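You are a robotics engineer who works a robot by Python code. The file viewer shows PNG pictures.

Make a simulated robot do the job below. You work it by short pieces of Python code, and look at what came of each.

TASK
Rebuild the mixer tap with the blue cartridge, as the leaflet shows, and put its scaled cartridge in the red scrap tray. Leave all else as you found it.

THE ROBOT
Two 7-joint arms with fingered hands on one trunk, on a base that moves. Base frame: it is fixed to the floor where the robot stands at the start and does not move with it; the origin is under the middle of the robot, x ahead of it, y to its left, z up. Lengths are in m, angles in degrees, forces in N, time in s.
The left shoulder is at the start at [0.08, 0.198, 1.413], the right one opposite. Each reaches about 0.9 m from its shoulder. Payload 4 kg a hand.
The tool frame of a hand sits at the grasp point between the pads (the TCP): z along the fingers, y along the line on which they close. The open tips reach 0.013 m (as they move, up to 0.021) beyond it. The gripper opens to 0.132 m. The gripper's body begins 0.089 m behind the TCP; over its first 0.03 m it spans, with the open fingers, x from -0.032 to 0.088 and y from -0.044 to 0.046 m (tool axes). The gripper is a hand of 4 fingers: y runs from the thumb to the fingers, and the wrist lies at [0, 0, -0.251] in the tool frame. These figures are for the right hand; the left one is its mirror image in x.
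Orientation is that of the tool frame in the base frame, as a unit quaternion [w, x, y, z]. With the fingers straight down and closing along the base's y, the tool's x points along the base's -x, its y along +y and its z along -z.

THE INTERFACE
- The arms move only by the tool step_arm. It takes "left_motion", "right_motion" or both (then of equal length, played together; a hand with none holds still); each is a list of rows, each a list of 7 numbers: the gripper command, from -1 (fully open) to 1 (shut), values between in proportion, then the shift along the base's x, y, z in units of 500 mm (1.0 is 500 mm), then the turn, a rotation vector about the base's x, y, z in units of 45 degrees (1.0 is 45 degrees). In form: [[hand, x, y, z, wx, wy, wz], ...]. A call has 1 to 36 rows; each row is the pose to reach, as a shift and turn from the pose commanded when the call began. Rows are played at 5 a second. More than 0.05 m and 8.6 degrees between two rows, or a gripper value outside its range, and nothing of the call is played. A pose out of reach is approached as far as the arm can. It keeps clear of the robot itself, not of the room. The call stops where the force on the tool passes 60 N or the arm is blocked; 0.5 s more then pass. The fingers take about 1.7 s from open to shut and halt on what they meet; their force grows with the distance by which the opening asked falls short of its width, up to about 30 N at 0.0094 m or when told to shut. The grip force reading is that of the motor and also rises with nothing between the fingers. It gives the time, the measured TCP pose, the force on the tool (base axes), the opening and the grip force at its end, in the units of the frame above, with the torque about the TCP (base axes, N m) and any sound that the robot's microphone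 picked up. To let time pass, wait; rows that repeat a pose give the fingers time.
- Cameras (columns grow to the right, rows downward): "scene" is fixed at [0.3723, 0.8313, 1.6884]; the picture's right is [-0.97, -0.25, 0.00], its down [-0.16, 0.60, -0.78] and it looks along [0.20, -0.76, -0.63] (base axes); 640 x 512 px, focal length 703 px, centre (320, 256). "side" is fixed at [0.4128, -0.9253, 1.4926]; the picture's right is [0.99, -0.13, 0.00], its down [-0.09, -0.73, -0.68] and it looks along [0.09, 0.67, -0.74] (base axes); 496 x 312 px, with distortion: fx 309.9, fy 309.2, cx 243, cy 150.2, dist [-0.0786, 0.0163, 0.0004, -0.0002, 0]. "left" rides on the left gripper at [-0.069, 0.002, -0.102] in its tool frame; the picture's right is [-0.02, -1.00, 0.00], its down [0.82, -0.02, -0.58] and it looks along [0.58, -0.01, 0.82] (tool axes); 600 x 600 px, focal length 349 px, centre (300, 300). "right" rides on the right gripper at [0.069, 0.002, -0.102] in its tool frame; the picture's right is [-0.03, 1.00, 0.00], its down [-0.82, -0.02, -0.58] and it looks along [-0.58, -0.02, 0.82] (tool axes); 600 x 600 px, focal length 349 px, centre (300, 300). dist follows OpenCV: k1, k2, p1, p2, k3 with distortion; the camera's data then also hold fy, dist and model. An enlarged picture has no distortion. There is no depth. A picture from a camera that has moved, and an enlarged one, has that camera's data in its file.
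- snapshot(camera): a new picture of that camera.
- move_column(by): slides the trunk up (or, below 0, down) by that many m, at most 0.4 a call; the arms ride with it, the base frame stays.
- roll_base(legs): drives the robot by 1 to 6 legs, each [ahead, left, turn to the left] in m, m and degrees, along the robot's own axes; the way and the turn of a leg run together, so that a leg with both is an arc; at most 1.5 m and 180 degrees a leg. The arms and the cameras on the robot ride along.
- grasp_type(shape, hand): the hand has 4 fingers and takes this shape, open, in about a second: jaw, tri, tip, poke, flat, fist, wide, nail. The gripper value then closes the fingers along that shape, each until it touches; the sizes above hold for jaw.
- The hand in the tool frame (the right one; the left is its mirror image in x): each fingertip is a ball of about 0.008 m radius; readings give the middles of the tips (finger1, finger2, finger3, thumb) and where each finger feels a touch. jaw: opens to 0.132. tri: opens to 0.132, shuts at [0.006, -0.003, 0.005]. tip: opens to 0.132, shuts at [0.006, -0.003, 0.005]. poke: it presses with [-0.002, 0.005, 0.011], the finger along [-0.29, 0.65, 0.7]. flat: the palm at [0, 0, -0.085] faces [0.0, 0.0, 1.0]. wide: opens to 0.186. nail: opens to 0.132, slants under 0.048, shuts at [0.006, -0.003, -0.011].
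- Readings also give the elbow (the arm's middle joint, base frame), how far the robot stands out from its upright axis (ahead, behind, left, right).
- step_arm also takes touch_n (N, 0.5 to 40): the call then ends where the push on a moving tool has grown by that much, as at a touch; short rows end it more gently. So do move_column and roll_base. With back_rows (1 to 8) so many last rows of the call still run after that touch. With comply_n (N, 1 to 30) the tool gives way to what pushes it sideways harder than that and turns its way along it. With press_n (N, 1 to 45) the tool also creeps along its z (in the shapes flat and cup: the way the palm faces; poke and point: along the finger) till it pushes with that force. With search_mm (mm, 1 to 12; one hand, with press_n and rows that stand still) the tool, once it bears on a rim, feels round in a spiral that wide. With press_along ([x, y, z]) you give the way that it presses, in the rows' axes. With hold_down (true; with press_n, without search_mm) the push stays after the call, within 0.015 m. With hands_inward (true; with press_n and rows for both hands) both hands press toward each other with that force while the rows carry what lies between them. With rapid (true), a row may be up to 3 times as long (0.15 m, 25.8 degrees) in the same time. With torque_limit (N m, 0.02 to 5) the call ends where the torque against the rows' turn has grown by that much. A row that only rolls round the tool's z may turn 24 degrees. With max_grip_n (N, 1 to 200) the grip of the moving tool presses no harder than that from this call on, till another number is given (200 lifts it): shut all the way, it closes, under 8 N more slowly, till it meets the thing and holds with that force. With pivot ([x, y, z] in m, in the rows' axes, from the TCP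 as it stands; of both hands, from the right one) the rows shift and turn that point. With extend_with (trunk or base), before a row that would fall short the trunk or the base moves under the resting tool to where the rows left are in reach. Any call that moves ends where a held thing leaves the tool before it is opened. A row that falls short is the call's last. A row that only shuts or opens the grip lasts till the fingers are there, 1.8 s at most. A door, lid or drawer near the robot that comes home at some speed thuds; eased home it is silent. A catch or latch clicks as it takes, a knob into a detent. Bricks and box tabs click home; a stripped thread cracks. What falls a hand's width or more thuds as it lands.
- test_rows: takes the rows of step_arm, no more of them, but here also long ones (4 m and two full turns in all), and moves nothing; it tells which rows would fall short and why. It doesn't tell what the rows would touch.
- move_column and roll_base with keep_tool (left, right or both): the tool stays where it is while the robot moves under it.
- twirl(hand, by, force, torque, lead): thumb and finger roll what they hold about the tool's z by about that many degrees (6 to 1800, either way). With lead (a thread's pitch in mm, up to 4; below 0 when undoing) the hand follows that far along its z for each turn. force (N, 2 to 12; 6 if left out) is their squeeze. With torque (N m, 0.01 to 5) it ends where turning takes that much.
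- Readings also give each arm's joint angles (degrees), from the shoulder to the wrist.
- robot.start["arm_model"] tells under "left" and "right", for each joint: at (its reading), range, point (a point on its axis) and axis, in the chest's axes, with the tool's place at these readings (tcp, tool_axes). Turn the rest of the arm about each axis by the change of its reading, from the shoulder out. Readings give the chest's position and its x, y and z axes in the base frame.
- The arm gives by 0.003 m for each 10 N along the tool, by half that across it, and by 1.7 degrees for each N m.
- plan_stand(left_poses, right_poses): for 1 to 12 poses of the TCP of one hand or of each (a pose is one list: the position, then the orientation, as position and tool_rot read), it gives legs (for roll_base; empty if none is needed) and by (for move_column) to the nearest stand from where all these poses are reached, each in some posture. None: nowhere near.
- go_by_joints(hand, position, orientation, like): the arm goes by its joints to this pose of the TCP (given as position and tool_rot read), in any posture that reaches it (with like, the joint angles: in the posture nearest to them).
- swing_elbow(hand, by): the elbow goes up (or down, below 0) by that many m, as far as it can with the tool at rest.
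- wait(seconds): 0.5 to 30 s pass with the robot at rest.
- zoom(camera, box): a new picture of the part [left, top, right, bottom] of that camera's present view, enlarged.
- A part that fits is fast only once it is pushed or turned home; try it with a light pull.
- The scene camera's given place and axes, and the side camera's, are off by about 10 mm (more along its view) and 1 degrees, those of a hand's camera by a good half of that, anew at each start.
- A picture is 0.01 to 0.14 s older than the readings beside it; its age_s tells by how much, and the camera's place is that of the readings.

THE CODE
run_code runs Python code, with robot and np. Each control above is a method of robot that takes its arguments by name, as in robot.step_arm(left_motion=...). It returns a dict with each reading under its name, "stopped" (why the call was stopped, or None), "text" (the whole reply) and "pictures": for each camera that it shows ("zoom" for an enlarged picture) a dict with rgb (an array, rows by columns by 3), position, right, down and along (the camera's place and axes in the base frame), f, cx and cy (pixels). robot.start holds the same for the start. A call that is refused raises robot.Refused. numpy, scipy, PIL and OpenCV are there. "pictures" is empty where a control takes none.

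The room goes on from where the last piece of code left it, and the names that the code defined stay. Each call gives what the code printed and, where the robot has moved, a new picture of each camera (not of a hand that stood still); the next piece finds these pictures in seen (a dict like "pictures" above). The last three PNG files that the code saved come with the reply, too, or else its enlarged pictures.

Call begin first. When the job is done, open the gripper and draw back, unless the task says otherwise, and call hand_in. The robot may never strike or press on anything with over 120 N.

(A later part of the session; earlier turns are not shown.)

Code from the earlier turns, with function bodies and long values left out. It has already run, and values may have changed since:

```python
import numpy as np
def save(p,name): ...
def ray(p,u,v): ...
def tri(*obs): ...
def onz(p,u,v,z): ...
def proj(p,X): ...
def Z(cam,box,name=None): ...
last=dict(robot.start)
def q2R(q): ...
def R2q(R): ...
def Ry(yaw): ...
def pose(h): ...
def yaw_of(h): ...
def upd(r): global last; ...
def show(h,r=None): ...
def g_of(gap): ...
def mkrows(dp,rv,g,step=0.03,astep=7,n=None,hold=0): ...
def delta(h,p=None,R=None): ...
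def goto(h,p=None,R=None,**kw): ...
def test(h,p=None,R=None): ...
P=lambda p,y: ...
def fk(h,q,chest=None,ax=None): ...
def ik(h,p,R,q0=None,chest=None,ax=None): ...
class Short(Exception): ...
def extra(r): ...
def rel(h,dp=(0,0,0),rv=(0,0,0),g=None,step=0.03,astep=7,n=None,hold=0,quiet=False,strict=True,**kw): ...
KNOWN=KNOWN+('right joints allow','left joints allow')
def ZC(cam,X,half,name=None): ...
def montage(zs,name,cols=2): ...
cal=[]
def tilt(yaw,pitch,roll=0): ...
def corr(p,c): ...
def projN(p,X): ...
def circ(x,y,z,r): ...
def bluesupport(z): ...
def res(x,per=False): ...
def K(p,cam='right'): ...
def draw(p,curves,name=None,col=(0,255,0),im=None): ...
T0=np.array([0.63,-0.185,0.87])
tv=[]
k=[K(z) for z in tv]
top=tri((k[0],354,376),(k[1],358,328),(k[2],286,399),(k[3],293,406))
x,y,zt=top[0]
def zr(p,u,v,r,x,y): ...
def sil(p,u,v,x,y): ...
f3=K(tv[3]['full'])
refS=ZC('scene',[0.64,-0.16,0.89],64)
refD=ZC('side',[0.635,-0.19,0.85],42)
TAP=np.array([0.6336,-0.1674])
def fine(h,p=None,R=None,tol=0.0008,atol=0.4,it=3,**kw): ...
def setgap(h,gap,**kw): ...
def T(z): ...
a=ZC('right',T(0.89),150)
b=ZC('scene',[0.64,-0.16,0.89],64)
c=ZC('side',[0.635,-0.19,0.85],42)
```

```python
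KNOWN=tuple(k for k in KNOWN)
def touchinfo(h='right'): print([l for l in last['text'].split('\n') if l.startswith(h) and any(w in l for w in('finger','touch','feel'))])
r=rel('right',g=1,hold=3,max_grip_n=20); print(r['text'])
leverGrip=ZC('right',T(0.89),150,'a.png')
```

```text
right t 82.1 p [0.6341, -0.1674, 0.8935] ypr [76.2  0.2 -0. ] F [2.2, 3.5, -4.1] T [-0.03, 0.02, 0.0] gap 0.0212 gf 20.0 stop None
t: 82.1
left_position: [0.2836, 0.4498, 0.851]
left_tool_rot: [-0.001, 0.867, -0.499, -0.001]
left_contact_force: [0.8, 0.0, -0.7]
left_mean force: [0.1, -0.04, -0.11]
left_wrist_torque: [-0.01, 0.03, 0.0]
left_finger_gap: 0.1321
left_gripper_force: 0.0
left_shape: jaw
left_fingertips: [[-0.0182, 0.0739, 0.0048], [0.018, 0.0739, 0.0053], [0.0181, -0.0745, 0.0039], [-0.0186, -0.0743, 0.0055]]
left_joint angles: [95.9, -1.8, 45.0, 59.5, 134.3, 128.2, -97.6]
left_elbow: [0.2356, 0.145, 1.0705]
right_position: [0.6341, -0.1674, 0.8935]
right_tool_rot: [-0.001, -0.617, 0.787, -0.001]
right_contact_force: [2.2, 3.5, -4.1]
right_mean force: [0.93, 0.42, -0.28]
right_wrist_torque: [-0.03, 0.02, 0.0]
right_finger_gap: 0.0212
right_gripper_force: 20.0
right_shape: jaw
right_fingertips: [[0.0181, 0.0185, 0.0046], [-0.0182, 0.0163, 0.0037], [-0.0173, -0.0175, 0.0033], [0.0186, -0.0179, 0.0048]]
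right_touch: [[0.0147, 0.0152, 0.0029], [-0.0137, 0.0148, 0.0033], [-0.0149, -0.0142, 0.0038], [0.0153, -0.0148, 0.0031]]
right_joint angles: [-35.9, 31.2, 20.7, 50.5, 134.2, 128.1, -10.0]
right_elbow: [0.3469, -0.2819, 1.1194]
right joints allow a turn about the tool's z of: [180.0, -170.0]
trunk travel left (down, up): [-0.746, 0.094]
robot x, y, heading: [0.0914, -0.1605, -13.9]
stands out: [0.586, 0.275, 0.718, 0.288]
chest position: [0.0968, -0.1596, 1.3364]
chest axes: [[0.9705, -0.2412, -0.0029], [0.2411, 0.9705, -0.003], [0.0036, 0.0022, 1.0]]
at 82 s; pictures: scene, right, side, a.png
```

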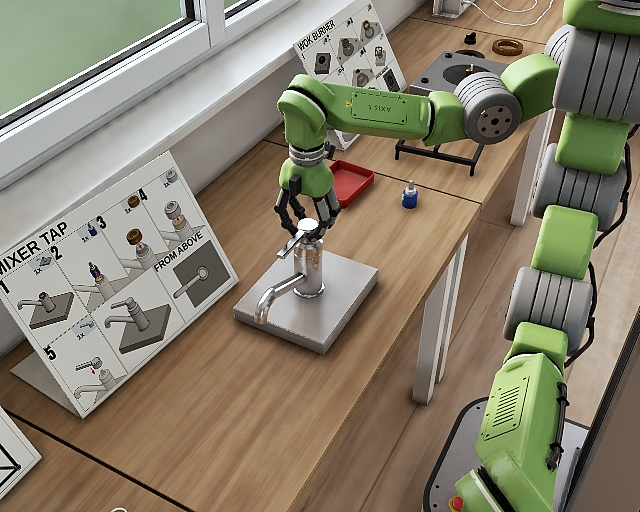

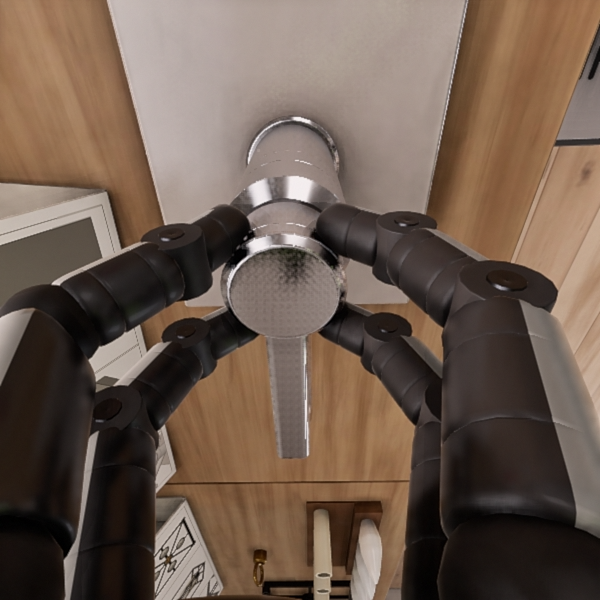

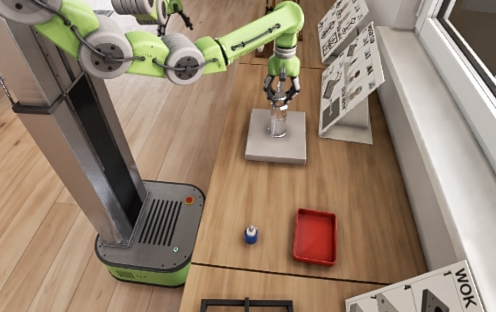

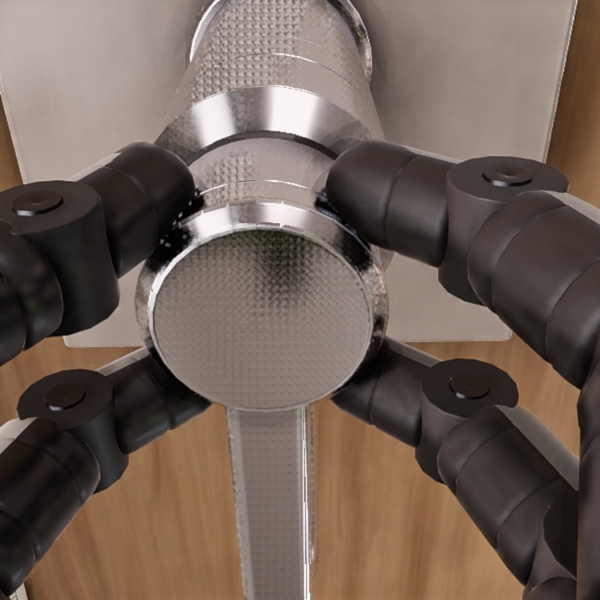

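```python
def mf(h='right',s=0.6):
    r=upd(robot.wait(seconds=s));return np.array(r.get(h+'_mean force',r[h+'_contact_force']))
print(mf()); show('right'); leverP0=pose('right')
for i in range(5):
    rel('right',[0,0,0.002],hold=1,quiet=True);f=mf();print(last['right_position'],f,last['right_finger_gap'],last['right_wrist_torque'])
    if f[2]<-14: break
b=ZC('scene',[0.64,-0.16,0.89],64);c=ZC('side',[0.635,-0.19,0.85],42)
montage([b,c],'a.png')
```

```text
[ 2.05  3.5  -5.6 ]
right t 82.7 p [0.6338, -0.1675, 0.8931] ypr [76.4  0.2 -0. ] F [1.7, 3.5, -5.6] T [0.02, -0.02, 0.04] gap 0.0209 gf 20.2 stop None
   >> ['heard: pop']
[0.6345, -0.1678, 0.8983] [ 0.03  0.59 -1.09] 0.0216 [0.01, 0.0, -0.01]
[0.6334, -0.169, 0.8991] [ 0.84  2.58 -2.11] 0.0216 [0.02, 0.02, 0.03]
[0.6343, -0.1679, 0.902] [ 0.31  0.54 -1.01] 0.0216 [0.04, -0.02, 0.0]
[0.6338, -0.1675, 0.9038] [ 0.15  1.16 -1.16] 0.0215 [0.02, 0.0, 0.02]
[0.6333, -0.168, 0.9051] [ 0.9   2.37 -1.8 ] 0.0215 [0.0, 0.0, 0.02]
at 91 s; pictures: scene, right, side, a.png
```

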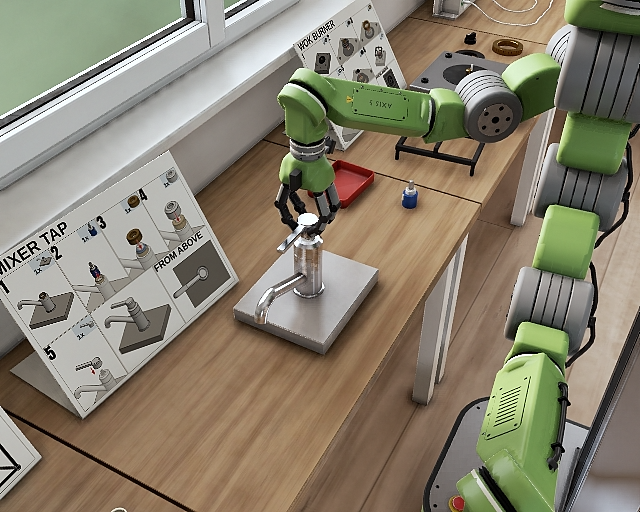

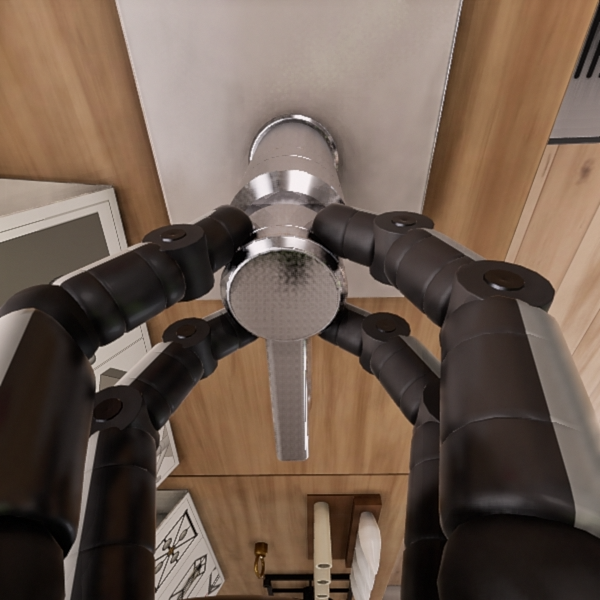

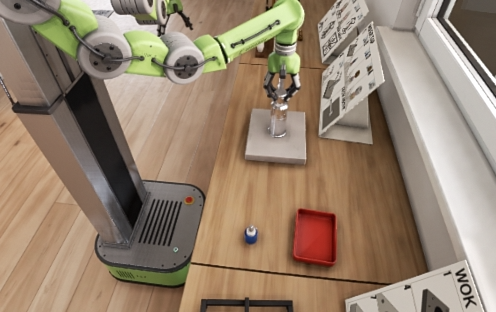

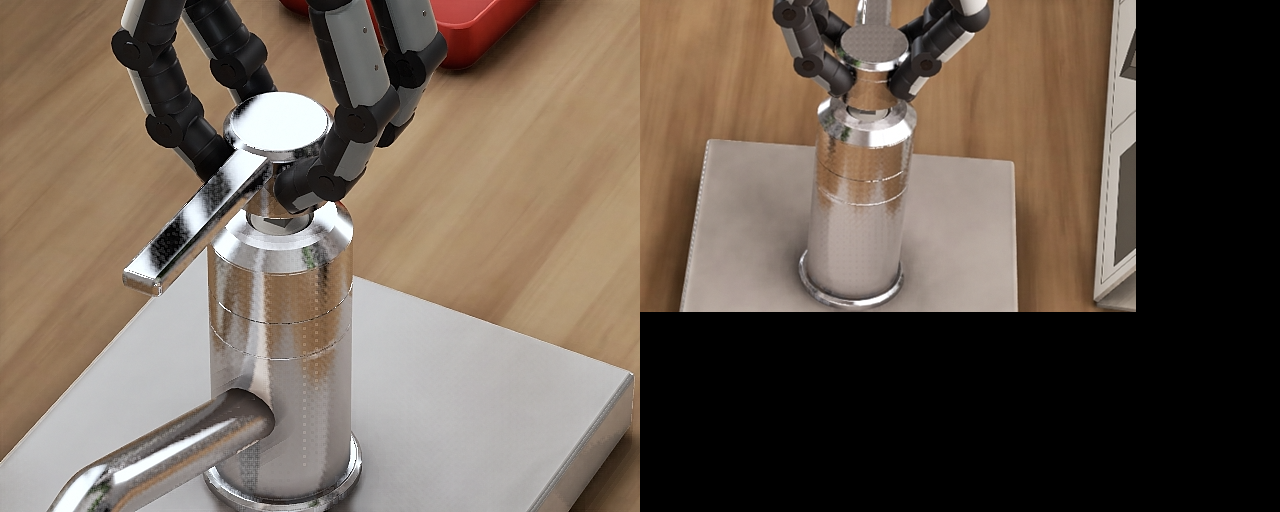

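```python
rel('right',[0,0.0005,0.02],step=0.003);print(mf())
rel('right',[0,0,0.025],step=0.008);print(mf())
b=ZC('scene',[0.64,-0.16,0.92],64);c=ZC('side',[0.635,-0.19,0.89],42);leverHeld=ZC('right',pose('right')[0],150)
montage([b,c,leverHeld],'a.png',3);print(last['right_touch'])
```

```text
right t 92.7 p [0.6347, -0.1672, 0.9256] ypr [76.   0.2 -0.3] F [-0.2, 0.1, -1.5] T [-0.02, -0.02, 0.0] gap 0.0215 gf 19.9 stop None
[-0.3   0.08 -1.11]
right t 94.6 p [0.6335, -0.1671, 0.9501] ypr [76.2  0.1 -0.3] F [0.0, 0.3, -2.1] T [-0.01, 0.0, 0.01] gap 0.0215 gf 20.5 stop None
[-0.15 -0.29 -0.78]
[[0.0148, 0.0149, 0.0025], [-0.0146, 0.0138, 0.0026], [-0.0151, -0.0124, 0.0033], [0.0158, -0.0136, 0.0028]]
at 95 s; pictures: scene, right, side, a.png
```

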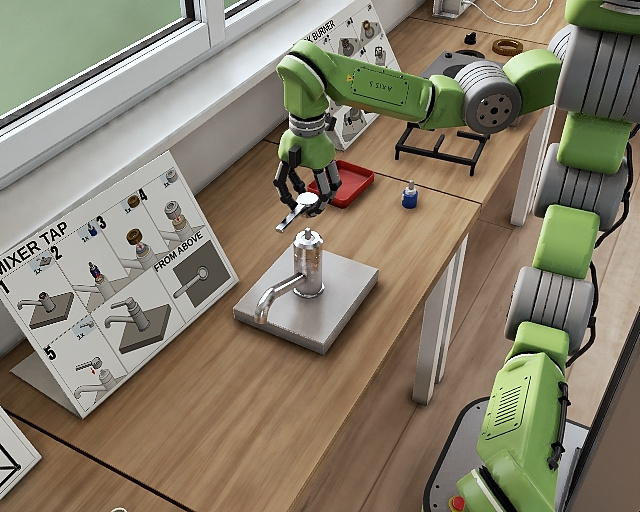

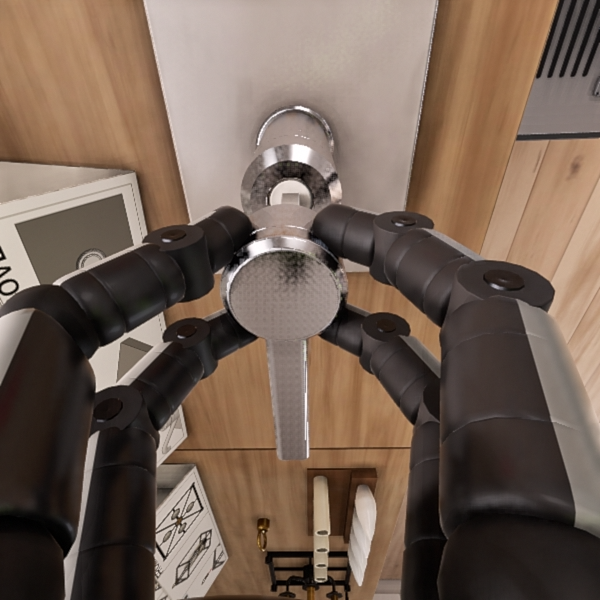

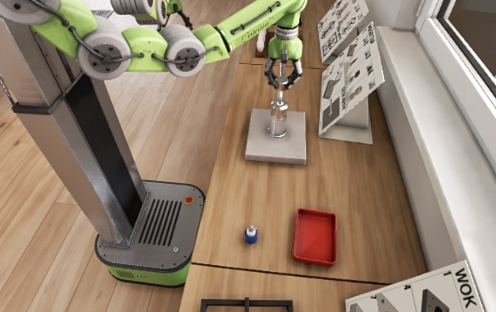

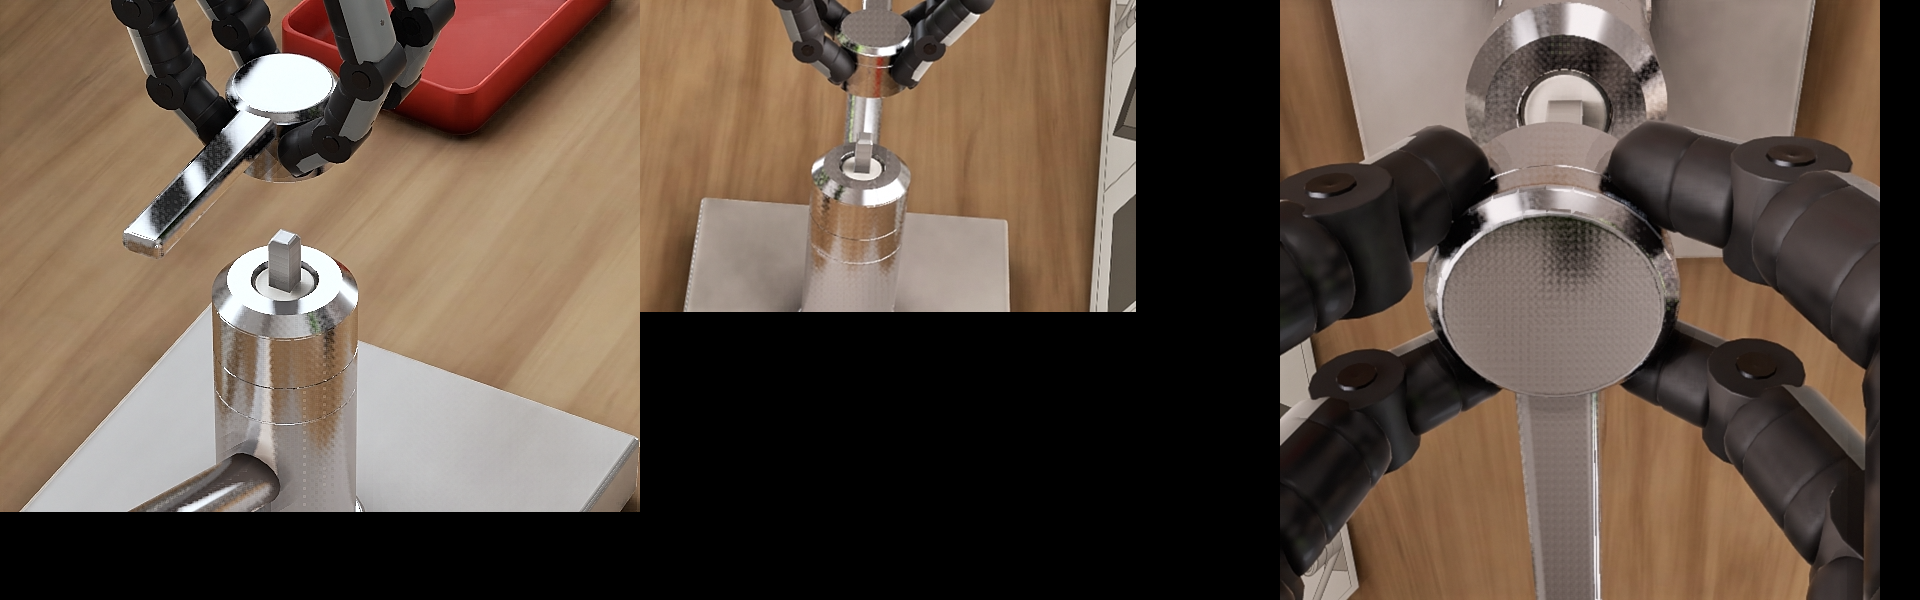

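```python
def UV(u,v,z):
    a=np.radians(-14);return np.array([u*np.cos(a)-v*np.sin(a),u*np.sin(a)+v*np.cos(a),z])
pp=K(cal[11]['full']);ee=onz(K(tv[3]['full']),510,190,0.716);print('edge u',ee[0]*np.cos(np.radians(14))-ee[1]*np.sin(np.radians(14)))
LV=UV(0.59,-0.28,0)
goto('right',[LV[0],LV[1],0.93],step=0.025)
fine('right',[LV[0],LV[1],0.75],Ry(76),step=0.025)
print(mf())
r=rel('right',[0,0,-0.024],step=0.001,touch_n=2.5);print(mf(),last['right_position'])
b=ZC('scene',[LV[0]+0.01,LV[1]+0.02,0.75],64);c=ZC('side',[LV[0],LV[1],0.73],42);montage([b,c],'a.png')
```

```text
edge u 0.45293658308756857
right t 98.9 p [0.504, -0.4144, 0.9331] ypr [76.   0.1 -0.3] F [-0.1, 0.1, -0.9] T [-0.03, 0.01, -0.02] gap 0.0215 gf 20.0 stop None
right t 104.0 p [0.505, -0.4143, 0.7504] ypr [75.7  0.2 -0.1] F [0.4, -0.5, -1.4] T [-0.04, -0.02, 0.02] gap 0.0211 gf 19.8 stop None
[ 0.21  0.36 -1.48]
right t 109.1 p [0.5058, -0.4139, 0.7321] ypr [75.7  0.2 -0.1] F [0.5, 0.6, -0.7] T [-0.01, -0.02, -0.01] gap 0.021 gf 20.7 stop stopped in row 20 (right hand): the force on the tool changed by as much as was asked; the commanded pose now lies on the row's line, as far along as the tool got
   >> ["stopped in row 20 (right hand): the force on the tool changed by as much as was asked; the commanded pose now lies on the row's line, as far along as the tool got"]
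[ 0.04  0.31 -1.07] [0.5058, -0.4139, 0.7323]
at 110 s; pictures: scene, right, side, a.png
```

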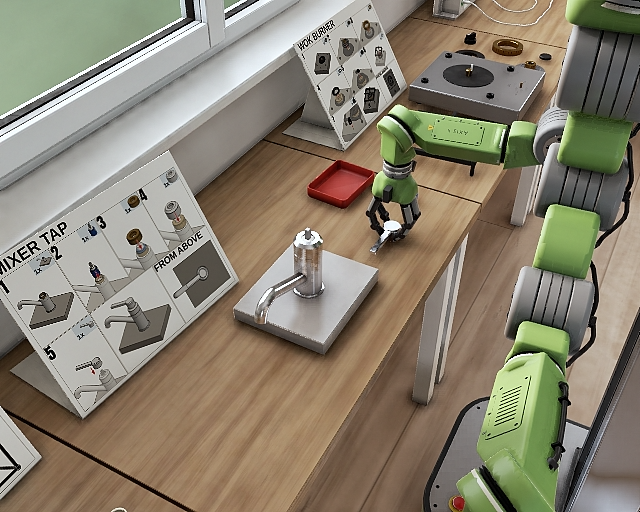

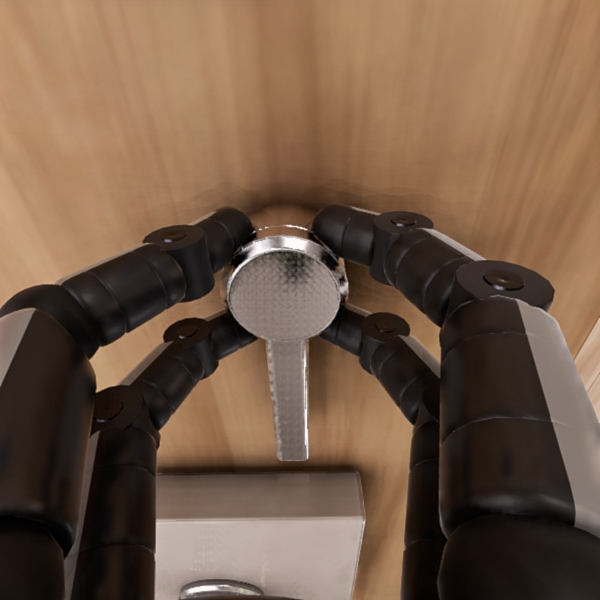

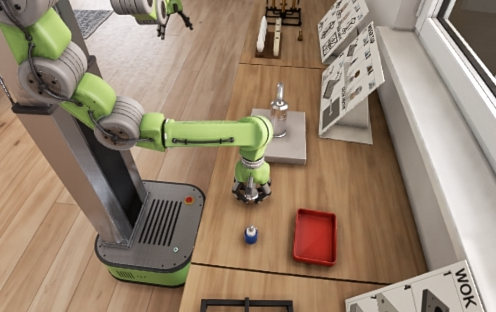

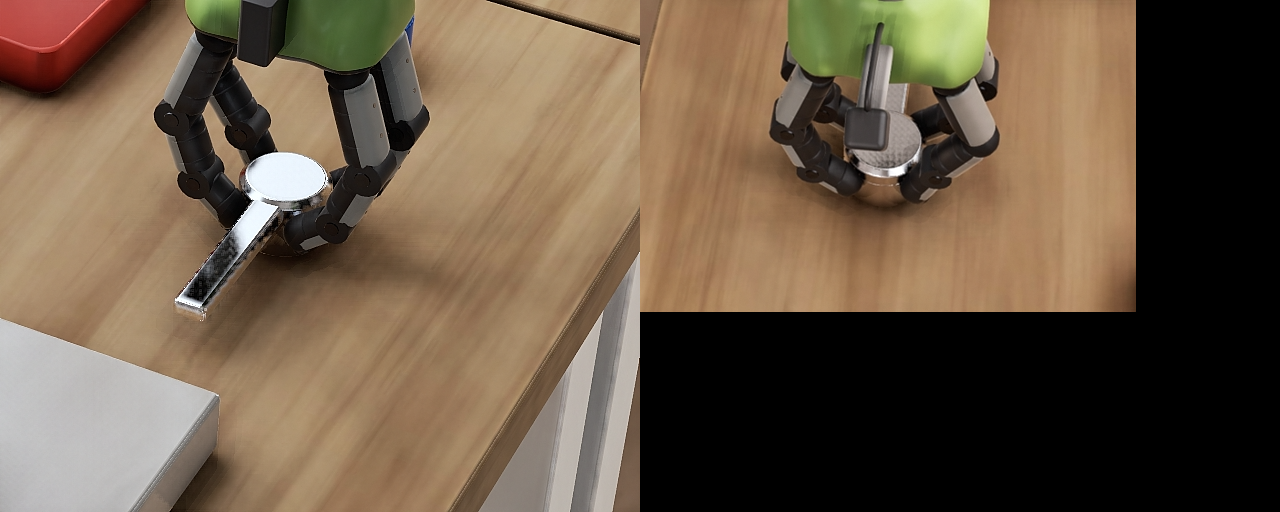

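```python
def settle(h='right',fmin=0.5,dz=0.0005,n=8):
    for i in range(n):
        f=mf(h)
        print('  z',last[h+'_position'][2],f)
        if f[2]>fmin: return True
        rel(h,[0,0,-dz],quiet=True,hold=1)
    return False
ok=settle()
if ok:
    leverPut=pose('right')
    rel('right',g=g_of(0.04),hold=2); rel('right',g=g_of(0.065),hold=2)
    a=ZC('right',pose('right')[0],150);b=ZC('scene',[LV[0]+0.01,LV[1]+0.02,0.75],64);montage([a,b],'a.png')
```

```text
z 0.7323 [-0.26 -0.29 -1.16]
  z 0.7323 [ 0.24 -0.09 -1.21]
  z 0.7312 [ 1.05 -0.09  0.85]
right t 114.9 p [0.5063, -0.4137, 0.7306] ypr [75.6  0.1 -0.2] F [-0.4, -0.3, -0.6] T [0.03, -0.03, -0.02] gap 0.0418 gf 0.0 stop None
right t 116.1 p [0.5064, -0.4137, 0.7306] ypr [75.6  0.1 -0.2] F [1.2, -0.8, -0.4] T [-0.02, -0.02, 0.03] gap 0.0639 gf 0.2 stop None
at 116 s; pictures: scene, right, side, a.png
```

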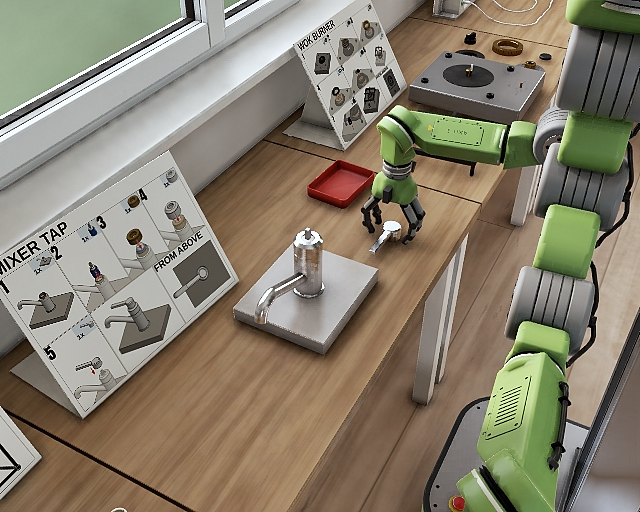

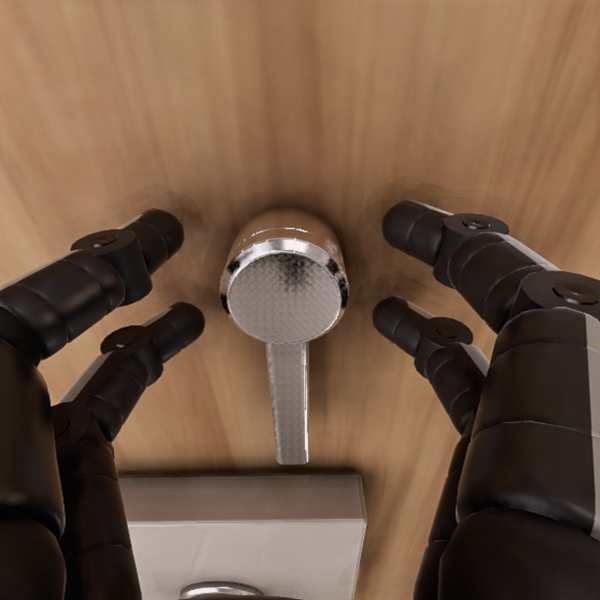

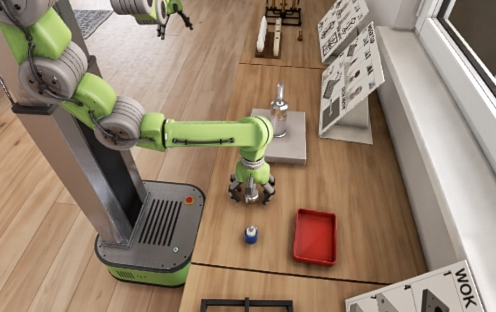

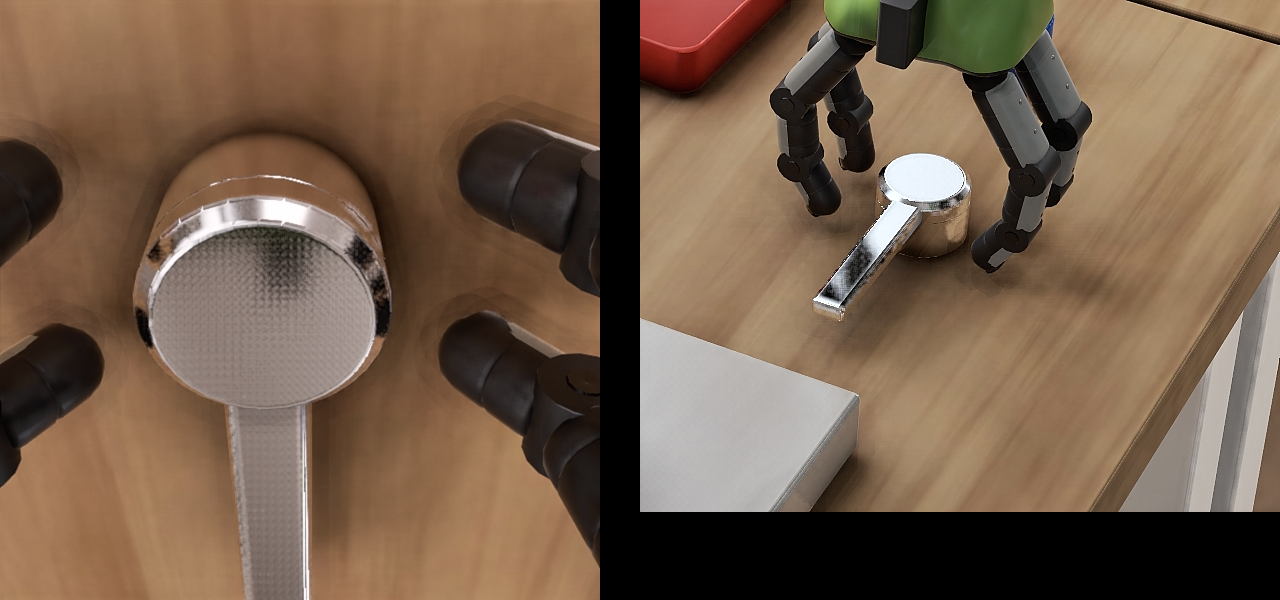

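```python
rel('right',[0,0,0.05],step=0.015); goto('right',[LV[0],LV[1],0.94])
setgap('right',0.075)
fine('right',T(0.93),Ry(76))
stem1=ZC('right',T(0.885),75)
stemS=ZC('scene',[0.64,-0.16,0.90],53);stemD=ZC('side',[0.635,-0.19,0.87],42)
fine('right',T(0.864),Ry(76),step=0.015)
cov0=ZC('right',T(0.87),150);b=ZC('scene',[0.64,-0.16,0.89],64)
montage([stem1,stemS,cov0,b],'a.png')
```

```text
right t 117.3 p [0.5049, -0.4122, 0.7808] ypr [75.6  0.3 -0.2] F [0.4, 0.1, 0.1] T [0.0, 0.0, -0.01] gap 0.064 gf 0.1 stop None
right t 119.0 p [0.5065, -0.4148, 0.9401] ypr [75.6  0.2 -0.3] F [0.0, 0.5, -0.1] T [-0.03, 0.02, -0.01] gap 0.064 gf 0.2 stop None
right t 119.9 p [0.5069, -0.415, 0.9398] ypr [75.6  0.2 -0.1] F [-0.8, 0.0, 0.7] T [0.02, 0.0, 0.02] gap 0.0734 gf 0.1 stop None
right t 124.5 p [0.6331, -0.1651, 0.9312] ypr [76.2 -0.  -0.2] F [-0.2, -0.1, 0.4] T [0.05, 0.02, 0.02] gap 0.0735 gf 0.1 stop None
right t 126.7 p [0.633, -0.1677, 0.8643] ypr [76.   0.2  0.1] F [-0.3, -0.6, -0.6] T [0.02, 0.0, 0.0] gap 0.0735 gf 0.0 stop None
at 127 s; pictures: scene, right, side, a.png
```

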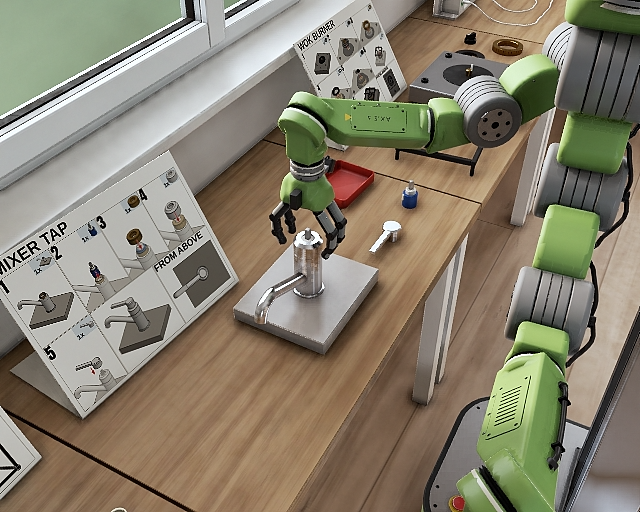

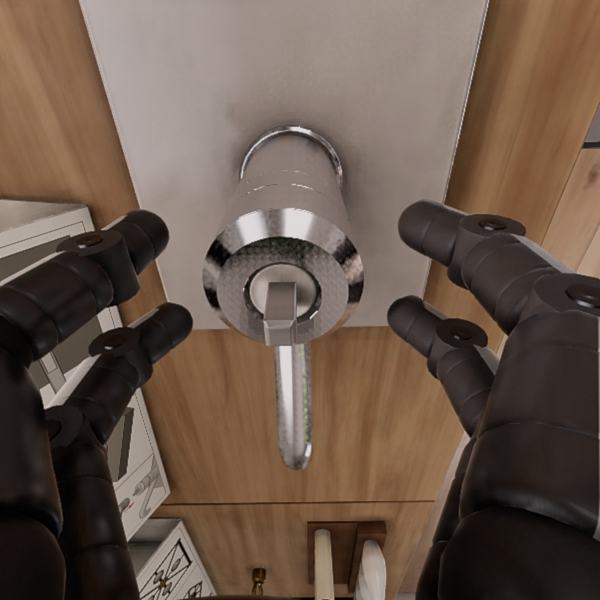

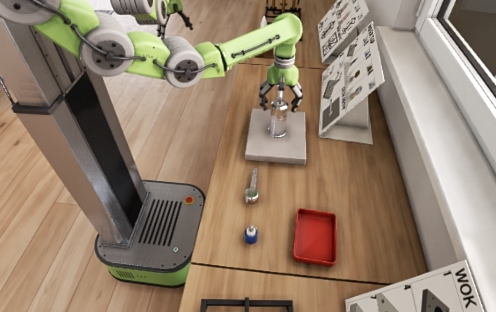

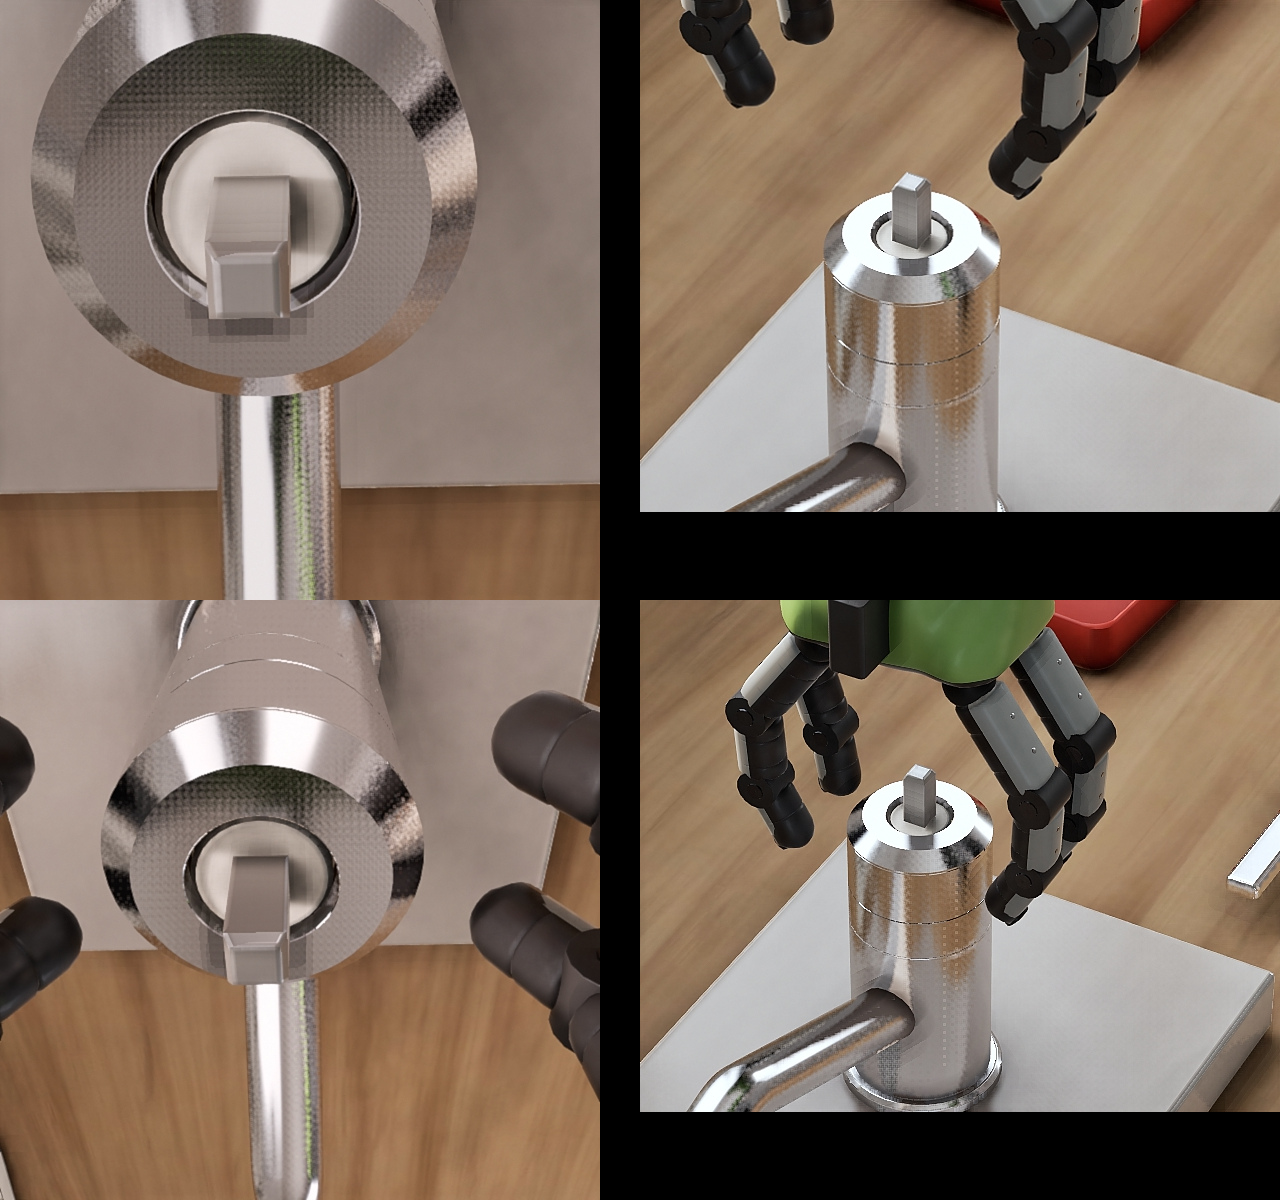

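```python
rel('right',g=1,hold=3,max_grip_n=20); print(last['right_touch'],mf()); coverP0=pose('right')
for i in range(5):
    rel('right',[0,0,0.002],hold=1,quiet=True);f=mf();print(last['right_position'],f,last['right_finger_gap'],last['right_wrist_torque'])
    if f[2]<-14: break
b=ZC('scene',[0.64,-0.16,0.89],64);c=ZC('side',[0.635,-0.19,0.85],42)
montage([b,c],'a.png')
```

```text
right t 128.9 p [0.6333, -0.1676, 0.8634] ypr [76.   0.2  0.1] F [1.8, 0.1, 0.3] T [0.02, -0.01, 0.05] gap 0.0385 gf 20.5 stop None
[[0.016, 0.0217, 0.0055], [-0.0148, 0.0217, 0.0037], [-0.0161, -0.022, 0.0046], [0.0159, -0.0211, 0.0042]] [ 1.99 -0.18 -0.24]
[0.6331, -0.1676, 0.8636] [ 2.7   0.25 -3.29] 0.0383 [-0.03, -0.07, 0.06]
   >> ['heard: pop']
[0.6333, -0.1687, 0.8678] [ 0.6   0.44 -0.39] 0.0386 [0.04, -0.02, 0.02]
[0.6338, -0.1681, 0.8707] [-0.19  0.12 -0.17] 0.0386 [-0.03, 0.0, 0.04]
[0.6336, -0.1683, 0.8715] [-0.4   0.01 -0.61] 0.0387 [-0.01, 0.0, -0.01]
[0.6332, -0.1674, 0.8732] [-0.08  0.44  0.19] 0.0387 [0.0, -0.01, 0.02]
at 136 s; pictures: scene, right, side, a.png
```

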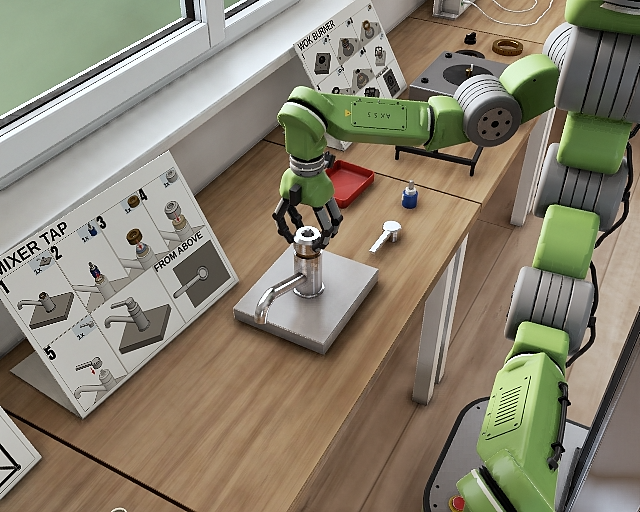

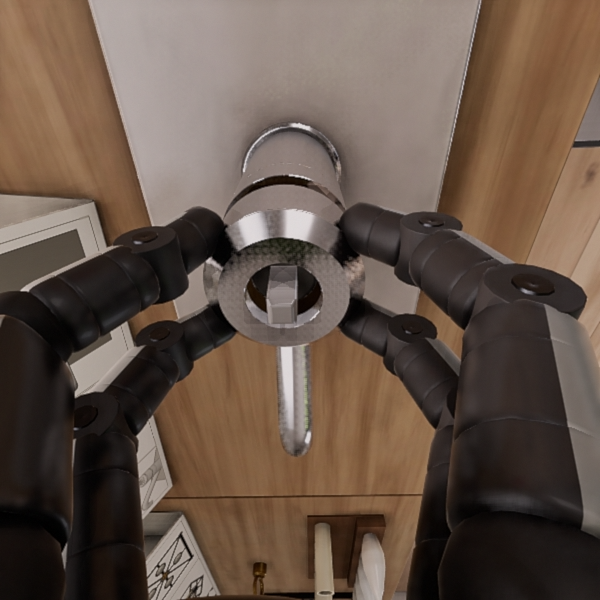

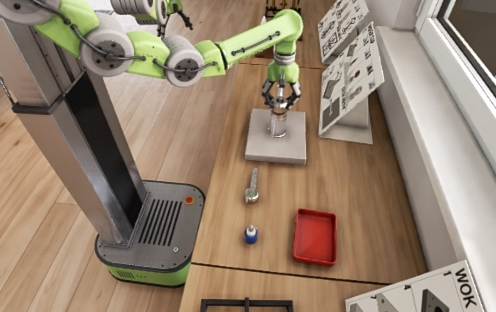

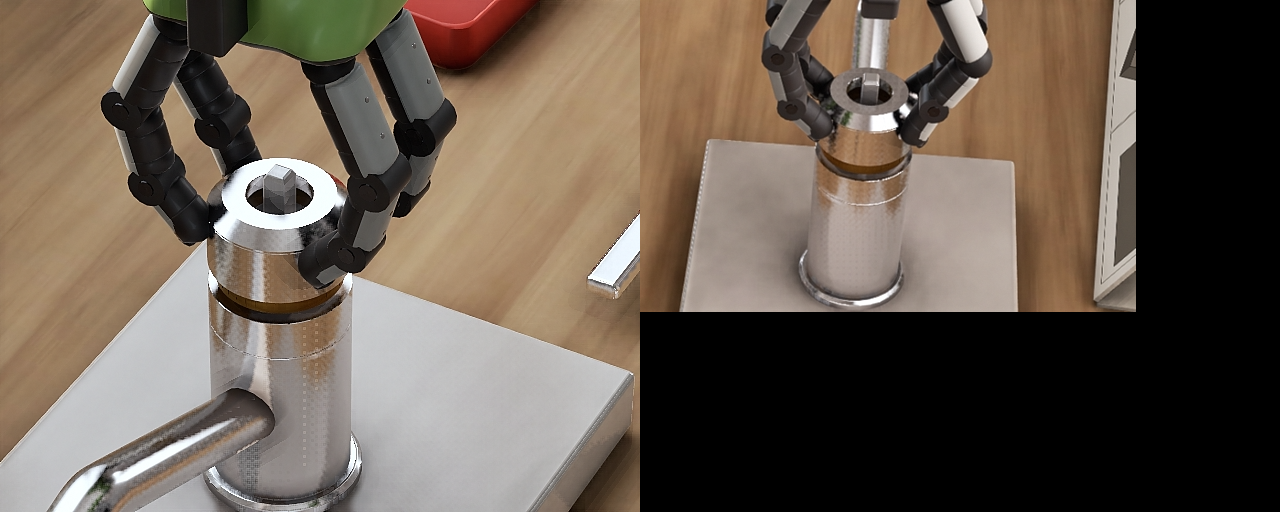

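```python
rel('right',[0,0,0.022],step=0.003);print(mf())
rel('right',[0,0,0.05],step=0.008);print(mf())
coverHeld=ZC('right',pose('right')[0],150)
nutS=ZC('scene',[0.64,-0.16,0.90],53);nutD=ZC('side',[0.635,-0.19,0.87],42)
CV=UV(0.735,-0.19,0)
goto('right',[CV[0],CV[1],0.93],step=0.025)
fine('right',[CV[0],CV[1],0.748],Ry(76),step=0.025)
r=rel('right',[0,0,-0.02],step=0.001,touch_n=2.5)
ok=settle()
montage([nutS,nutD,coverHeld],'a.png',3);print(ok)
```

```text
right t 138.3 p [0.6327, -0.1699, 0.8952] ypr [76.   0.2  0.1] F [0.8, -0.1, -0.2] T [0.01, 0.0, -0.04] gap 0.0386 gf 13.8 stop None
[ 0.33 -0.13 -0.31]
right t 140.8 p [0.6322, -0.1682, 0.9453] ypr [76.   0.2  0.1] F [0.2, 0.4, 0.5] T [-0.01, 0.03, -0.01] gap 0.0386 gf 14.2 stop None
[ 0.07 -0.11 -0.17]
right t 143.5 p [0.6683, -0.3629, 0.9306] ypr [76.   0.   0.2] F [-0.3, -0.8, 0.1] T [-0.01, -0.02, 0.0] gap 0.0386 gf 14.2 stop None
right t 145.8 p [0.6669, -0.3625, 0.7477] ypr [76.   0.2 -0. ] F [0.9, 0.0, -0.4] T [0.01, 0.03, 0.02] gap 0.0381 gf 19.6 stop None
right t 149.7 p [0.6665, -0.3611, 0.7344] ypr [75.9  0.2 -0. ] F [0.9, -0.5, 0.1] T [-0.03, 0.02, 0.01] gap 0.0384 gf 17.0 stop stopped in row 17 (right hand): the force on the tool changed by as much as was asked; the commanded pose now lies on the row's line, as far along as the tool got
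   >> ["stopped in row 17 (right hand): the force on the tool changed by as much as was asked; the commanded pose now lies on the row's line, as far along as the tool got"]
  z 0.7344 [0.23 0.08 1.23]
True
at 150 s; pictures: scene, right, side, a.png
```

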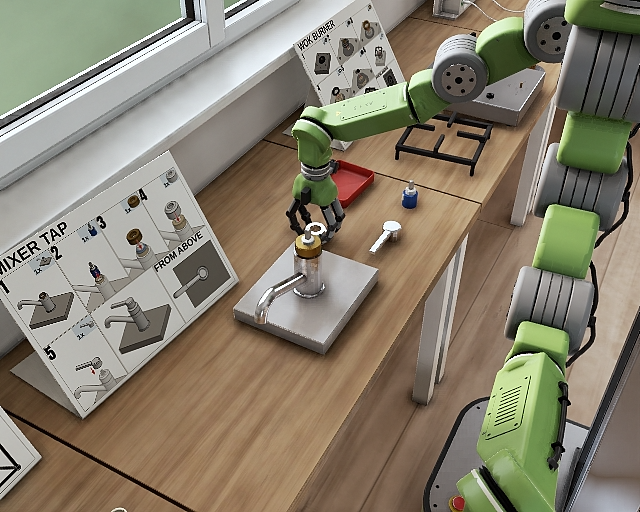

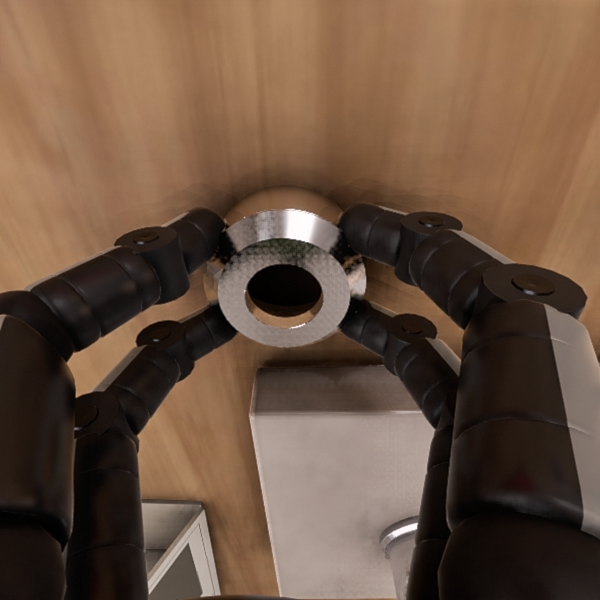

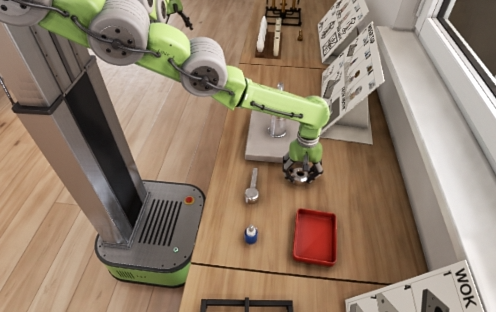

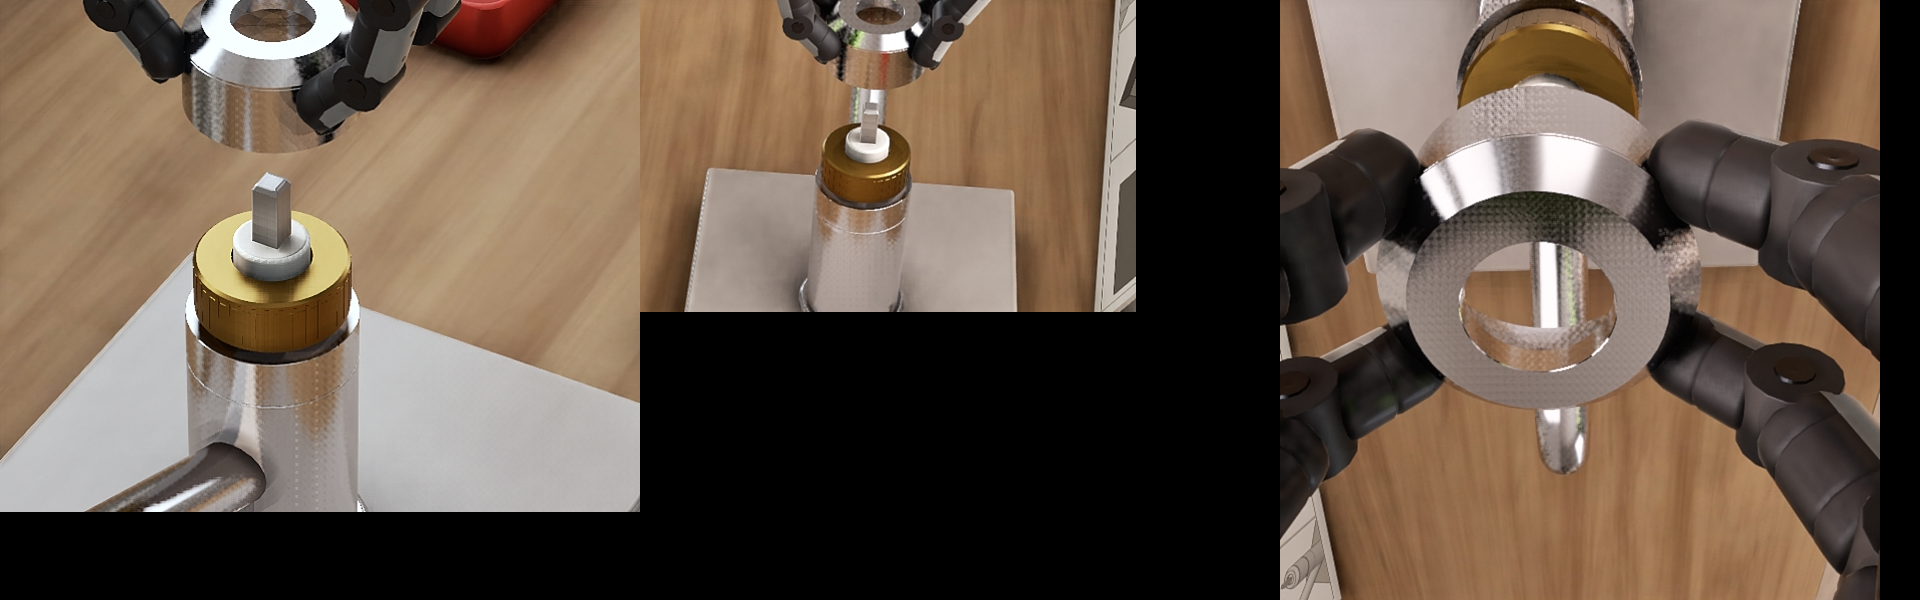

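```python
KNOWN=KNOWN+('stopped in row',)
coverPut=pose('right')
rel('right',g=g_of(0.052),hold=2); rel('right',g=g_of(0.075),hold=2)
coverRef=ZC('right',pose('right')[0],150)
rel('right',[0,0,0.05],step=0.015); goto('right',[CV[0],CV[1],0.93])
fine('right',[TAP[0]-0.02,TAP[1]-0.08,0.905],Ry(76)); n1=ZC('right',T(0.865),75)
goto('right',[TAP[0]-0.01,TAP[1]-0.04,0.93])
fine('right',T(0.925),Ry(76)); n2=ZC('right',T(0.865),90)
nutS=ZC('scene',[0.64,-0.16,0.88],53);nutD=ZC('side',[0.635,-0.19,0.85],42)
x,y=TAP
cs=[circ(x,y,0.8445,0.027),circ(x,y,0.866,0.0245),circ(x,y,0.874,0.012),np.array([[x,y,0.897]])]
montage([draw(K(n1),cs),draw(K(n2),cs),nutS,nutD],'a.png')
```

```text
right t 151.9 p [0.6665, -0.3611, 0.7339] ypr [76.   0.1 -0.1] F [0.0, 0.8, -0.9] T [-0.06, 0.02, 0.03] gap 0.0525 gf 0.1 stop None
right t 153.1 p [0.6665, -0.3611, 0.7339] ypr [76.   0.1 -0.1] F [-1.0, -0.3, -0.5] T [-0.02, 0.01, 0.0] gap 0.0736 gf 0.1 stop None
right t 154.5 p [0.6664, -0.3619, 0.7848] ypr [76.  -0.  -0.2] F [-0.1, 0.5, 0.0] T [-0.04, 0.0, 0.02] gap 0.0736 gf 0.1 stop None
right t 156.0 p [0.667, -0.3596, 0.9305] ypr [76.  -0.  -0.2] F [0.1, -0.5, 0.4] T [-0.01, 0.03, 0.0] gap 0.0737 gf 0.1 stop None
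right t 159.7 p [0.6121, -0.2479, 0.9056] ypr [76.   0.2 -0. ] F [0.5, -1.1, 0.5] T [0.02, 0.0, 0.03] gap 0.0737 gf 0.2 stop None
right t 160.6 p [0.6239, -0.2037, 0.9284] ypr [76.1  0.1  0.2] F [-0.3, -0.4, 0.0] T [-0.01, 0.0, 0.01] gap 0.0737 gf 0.0 stop None
right t 163.1 p [0.6332, -0.1676, 0.9244] ypr [75.9 -0.1 -0.1] F [0.0, -0.2, -0.4] T [0.0, -0.02, -0.01] gap 0.0737 gf 0.0 stop None
at 163 s; pictures: scene, right, side, a.png
```

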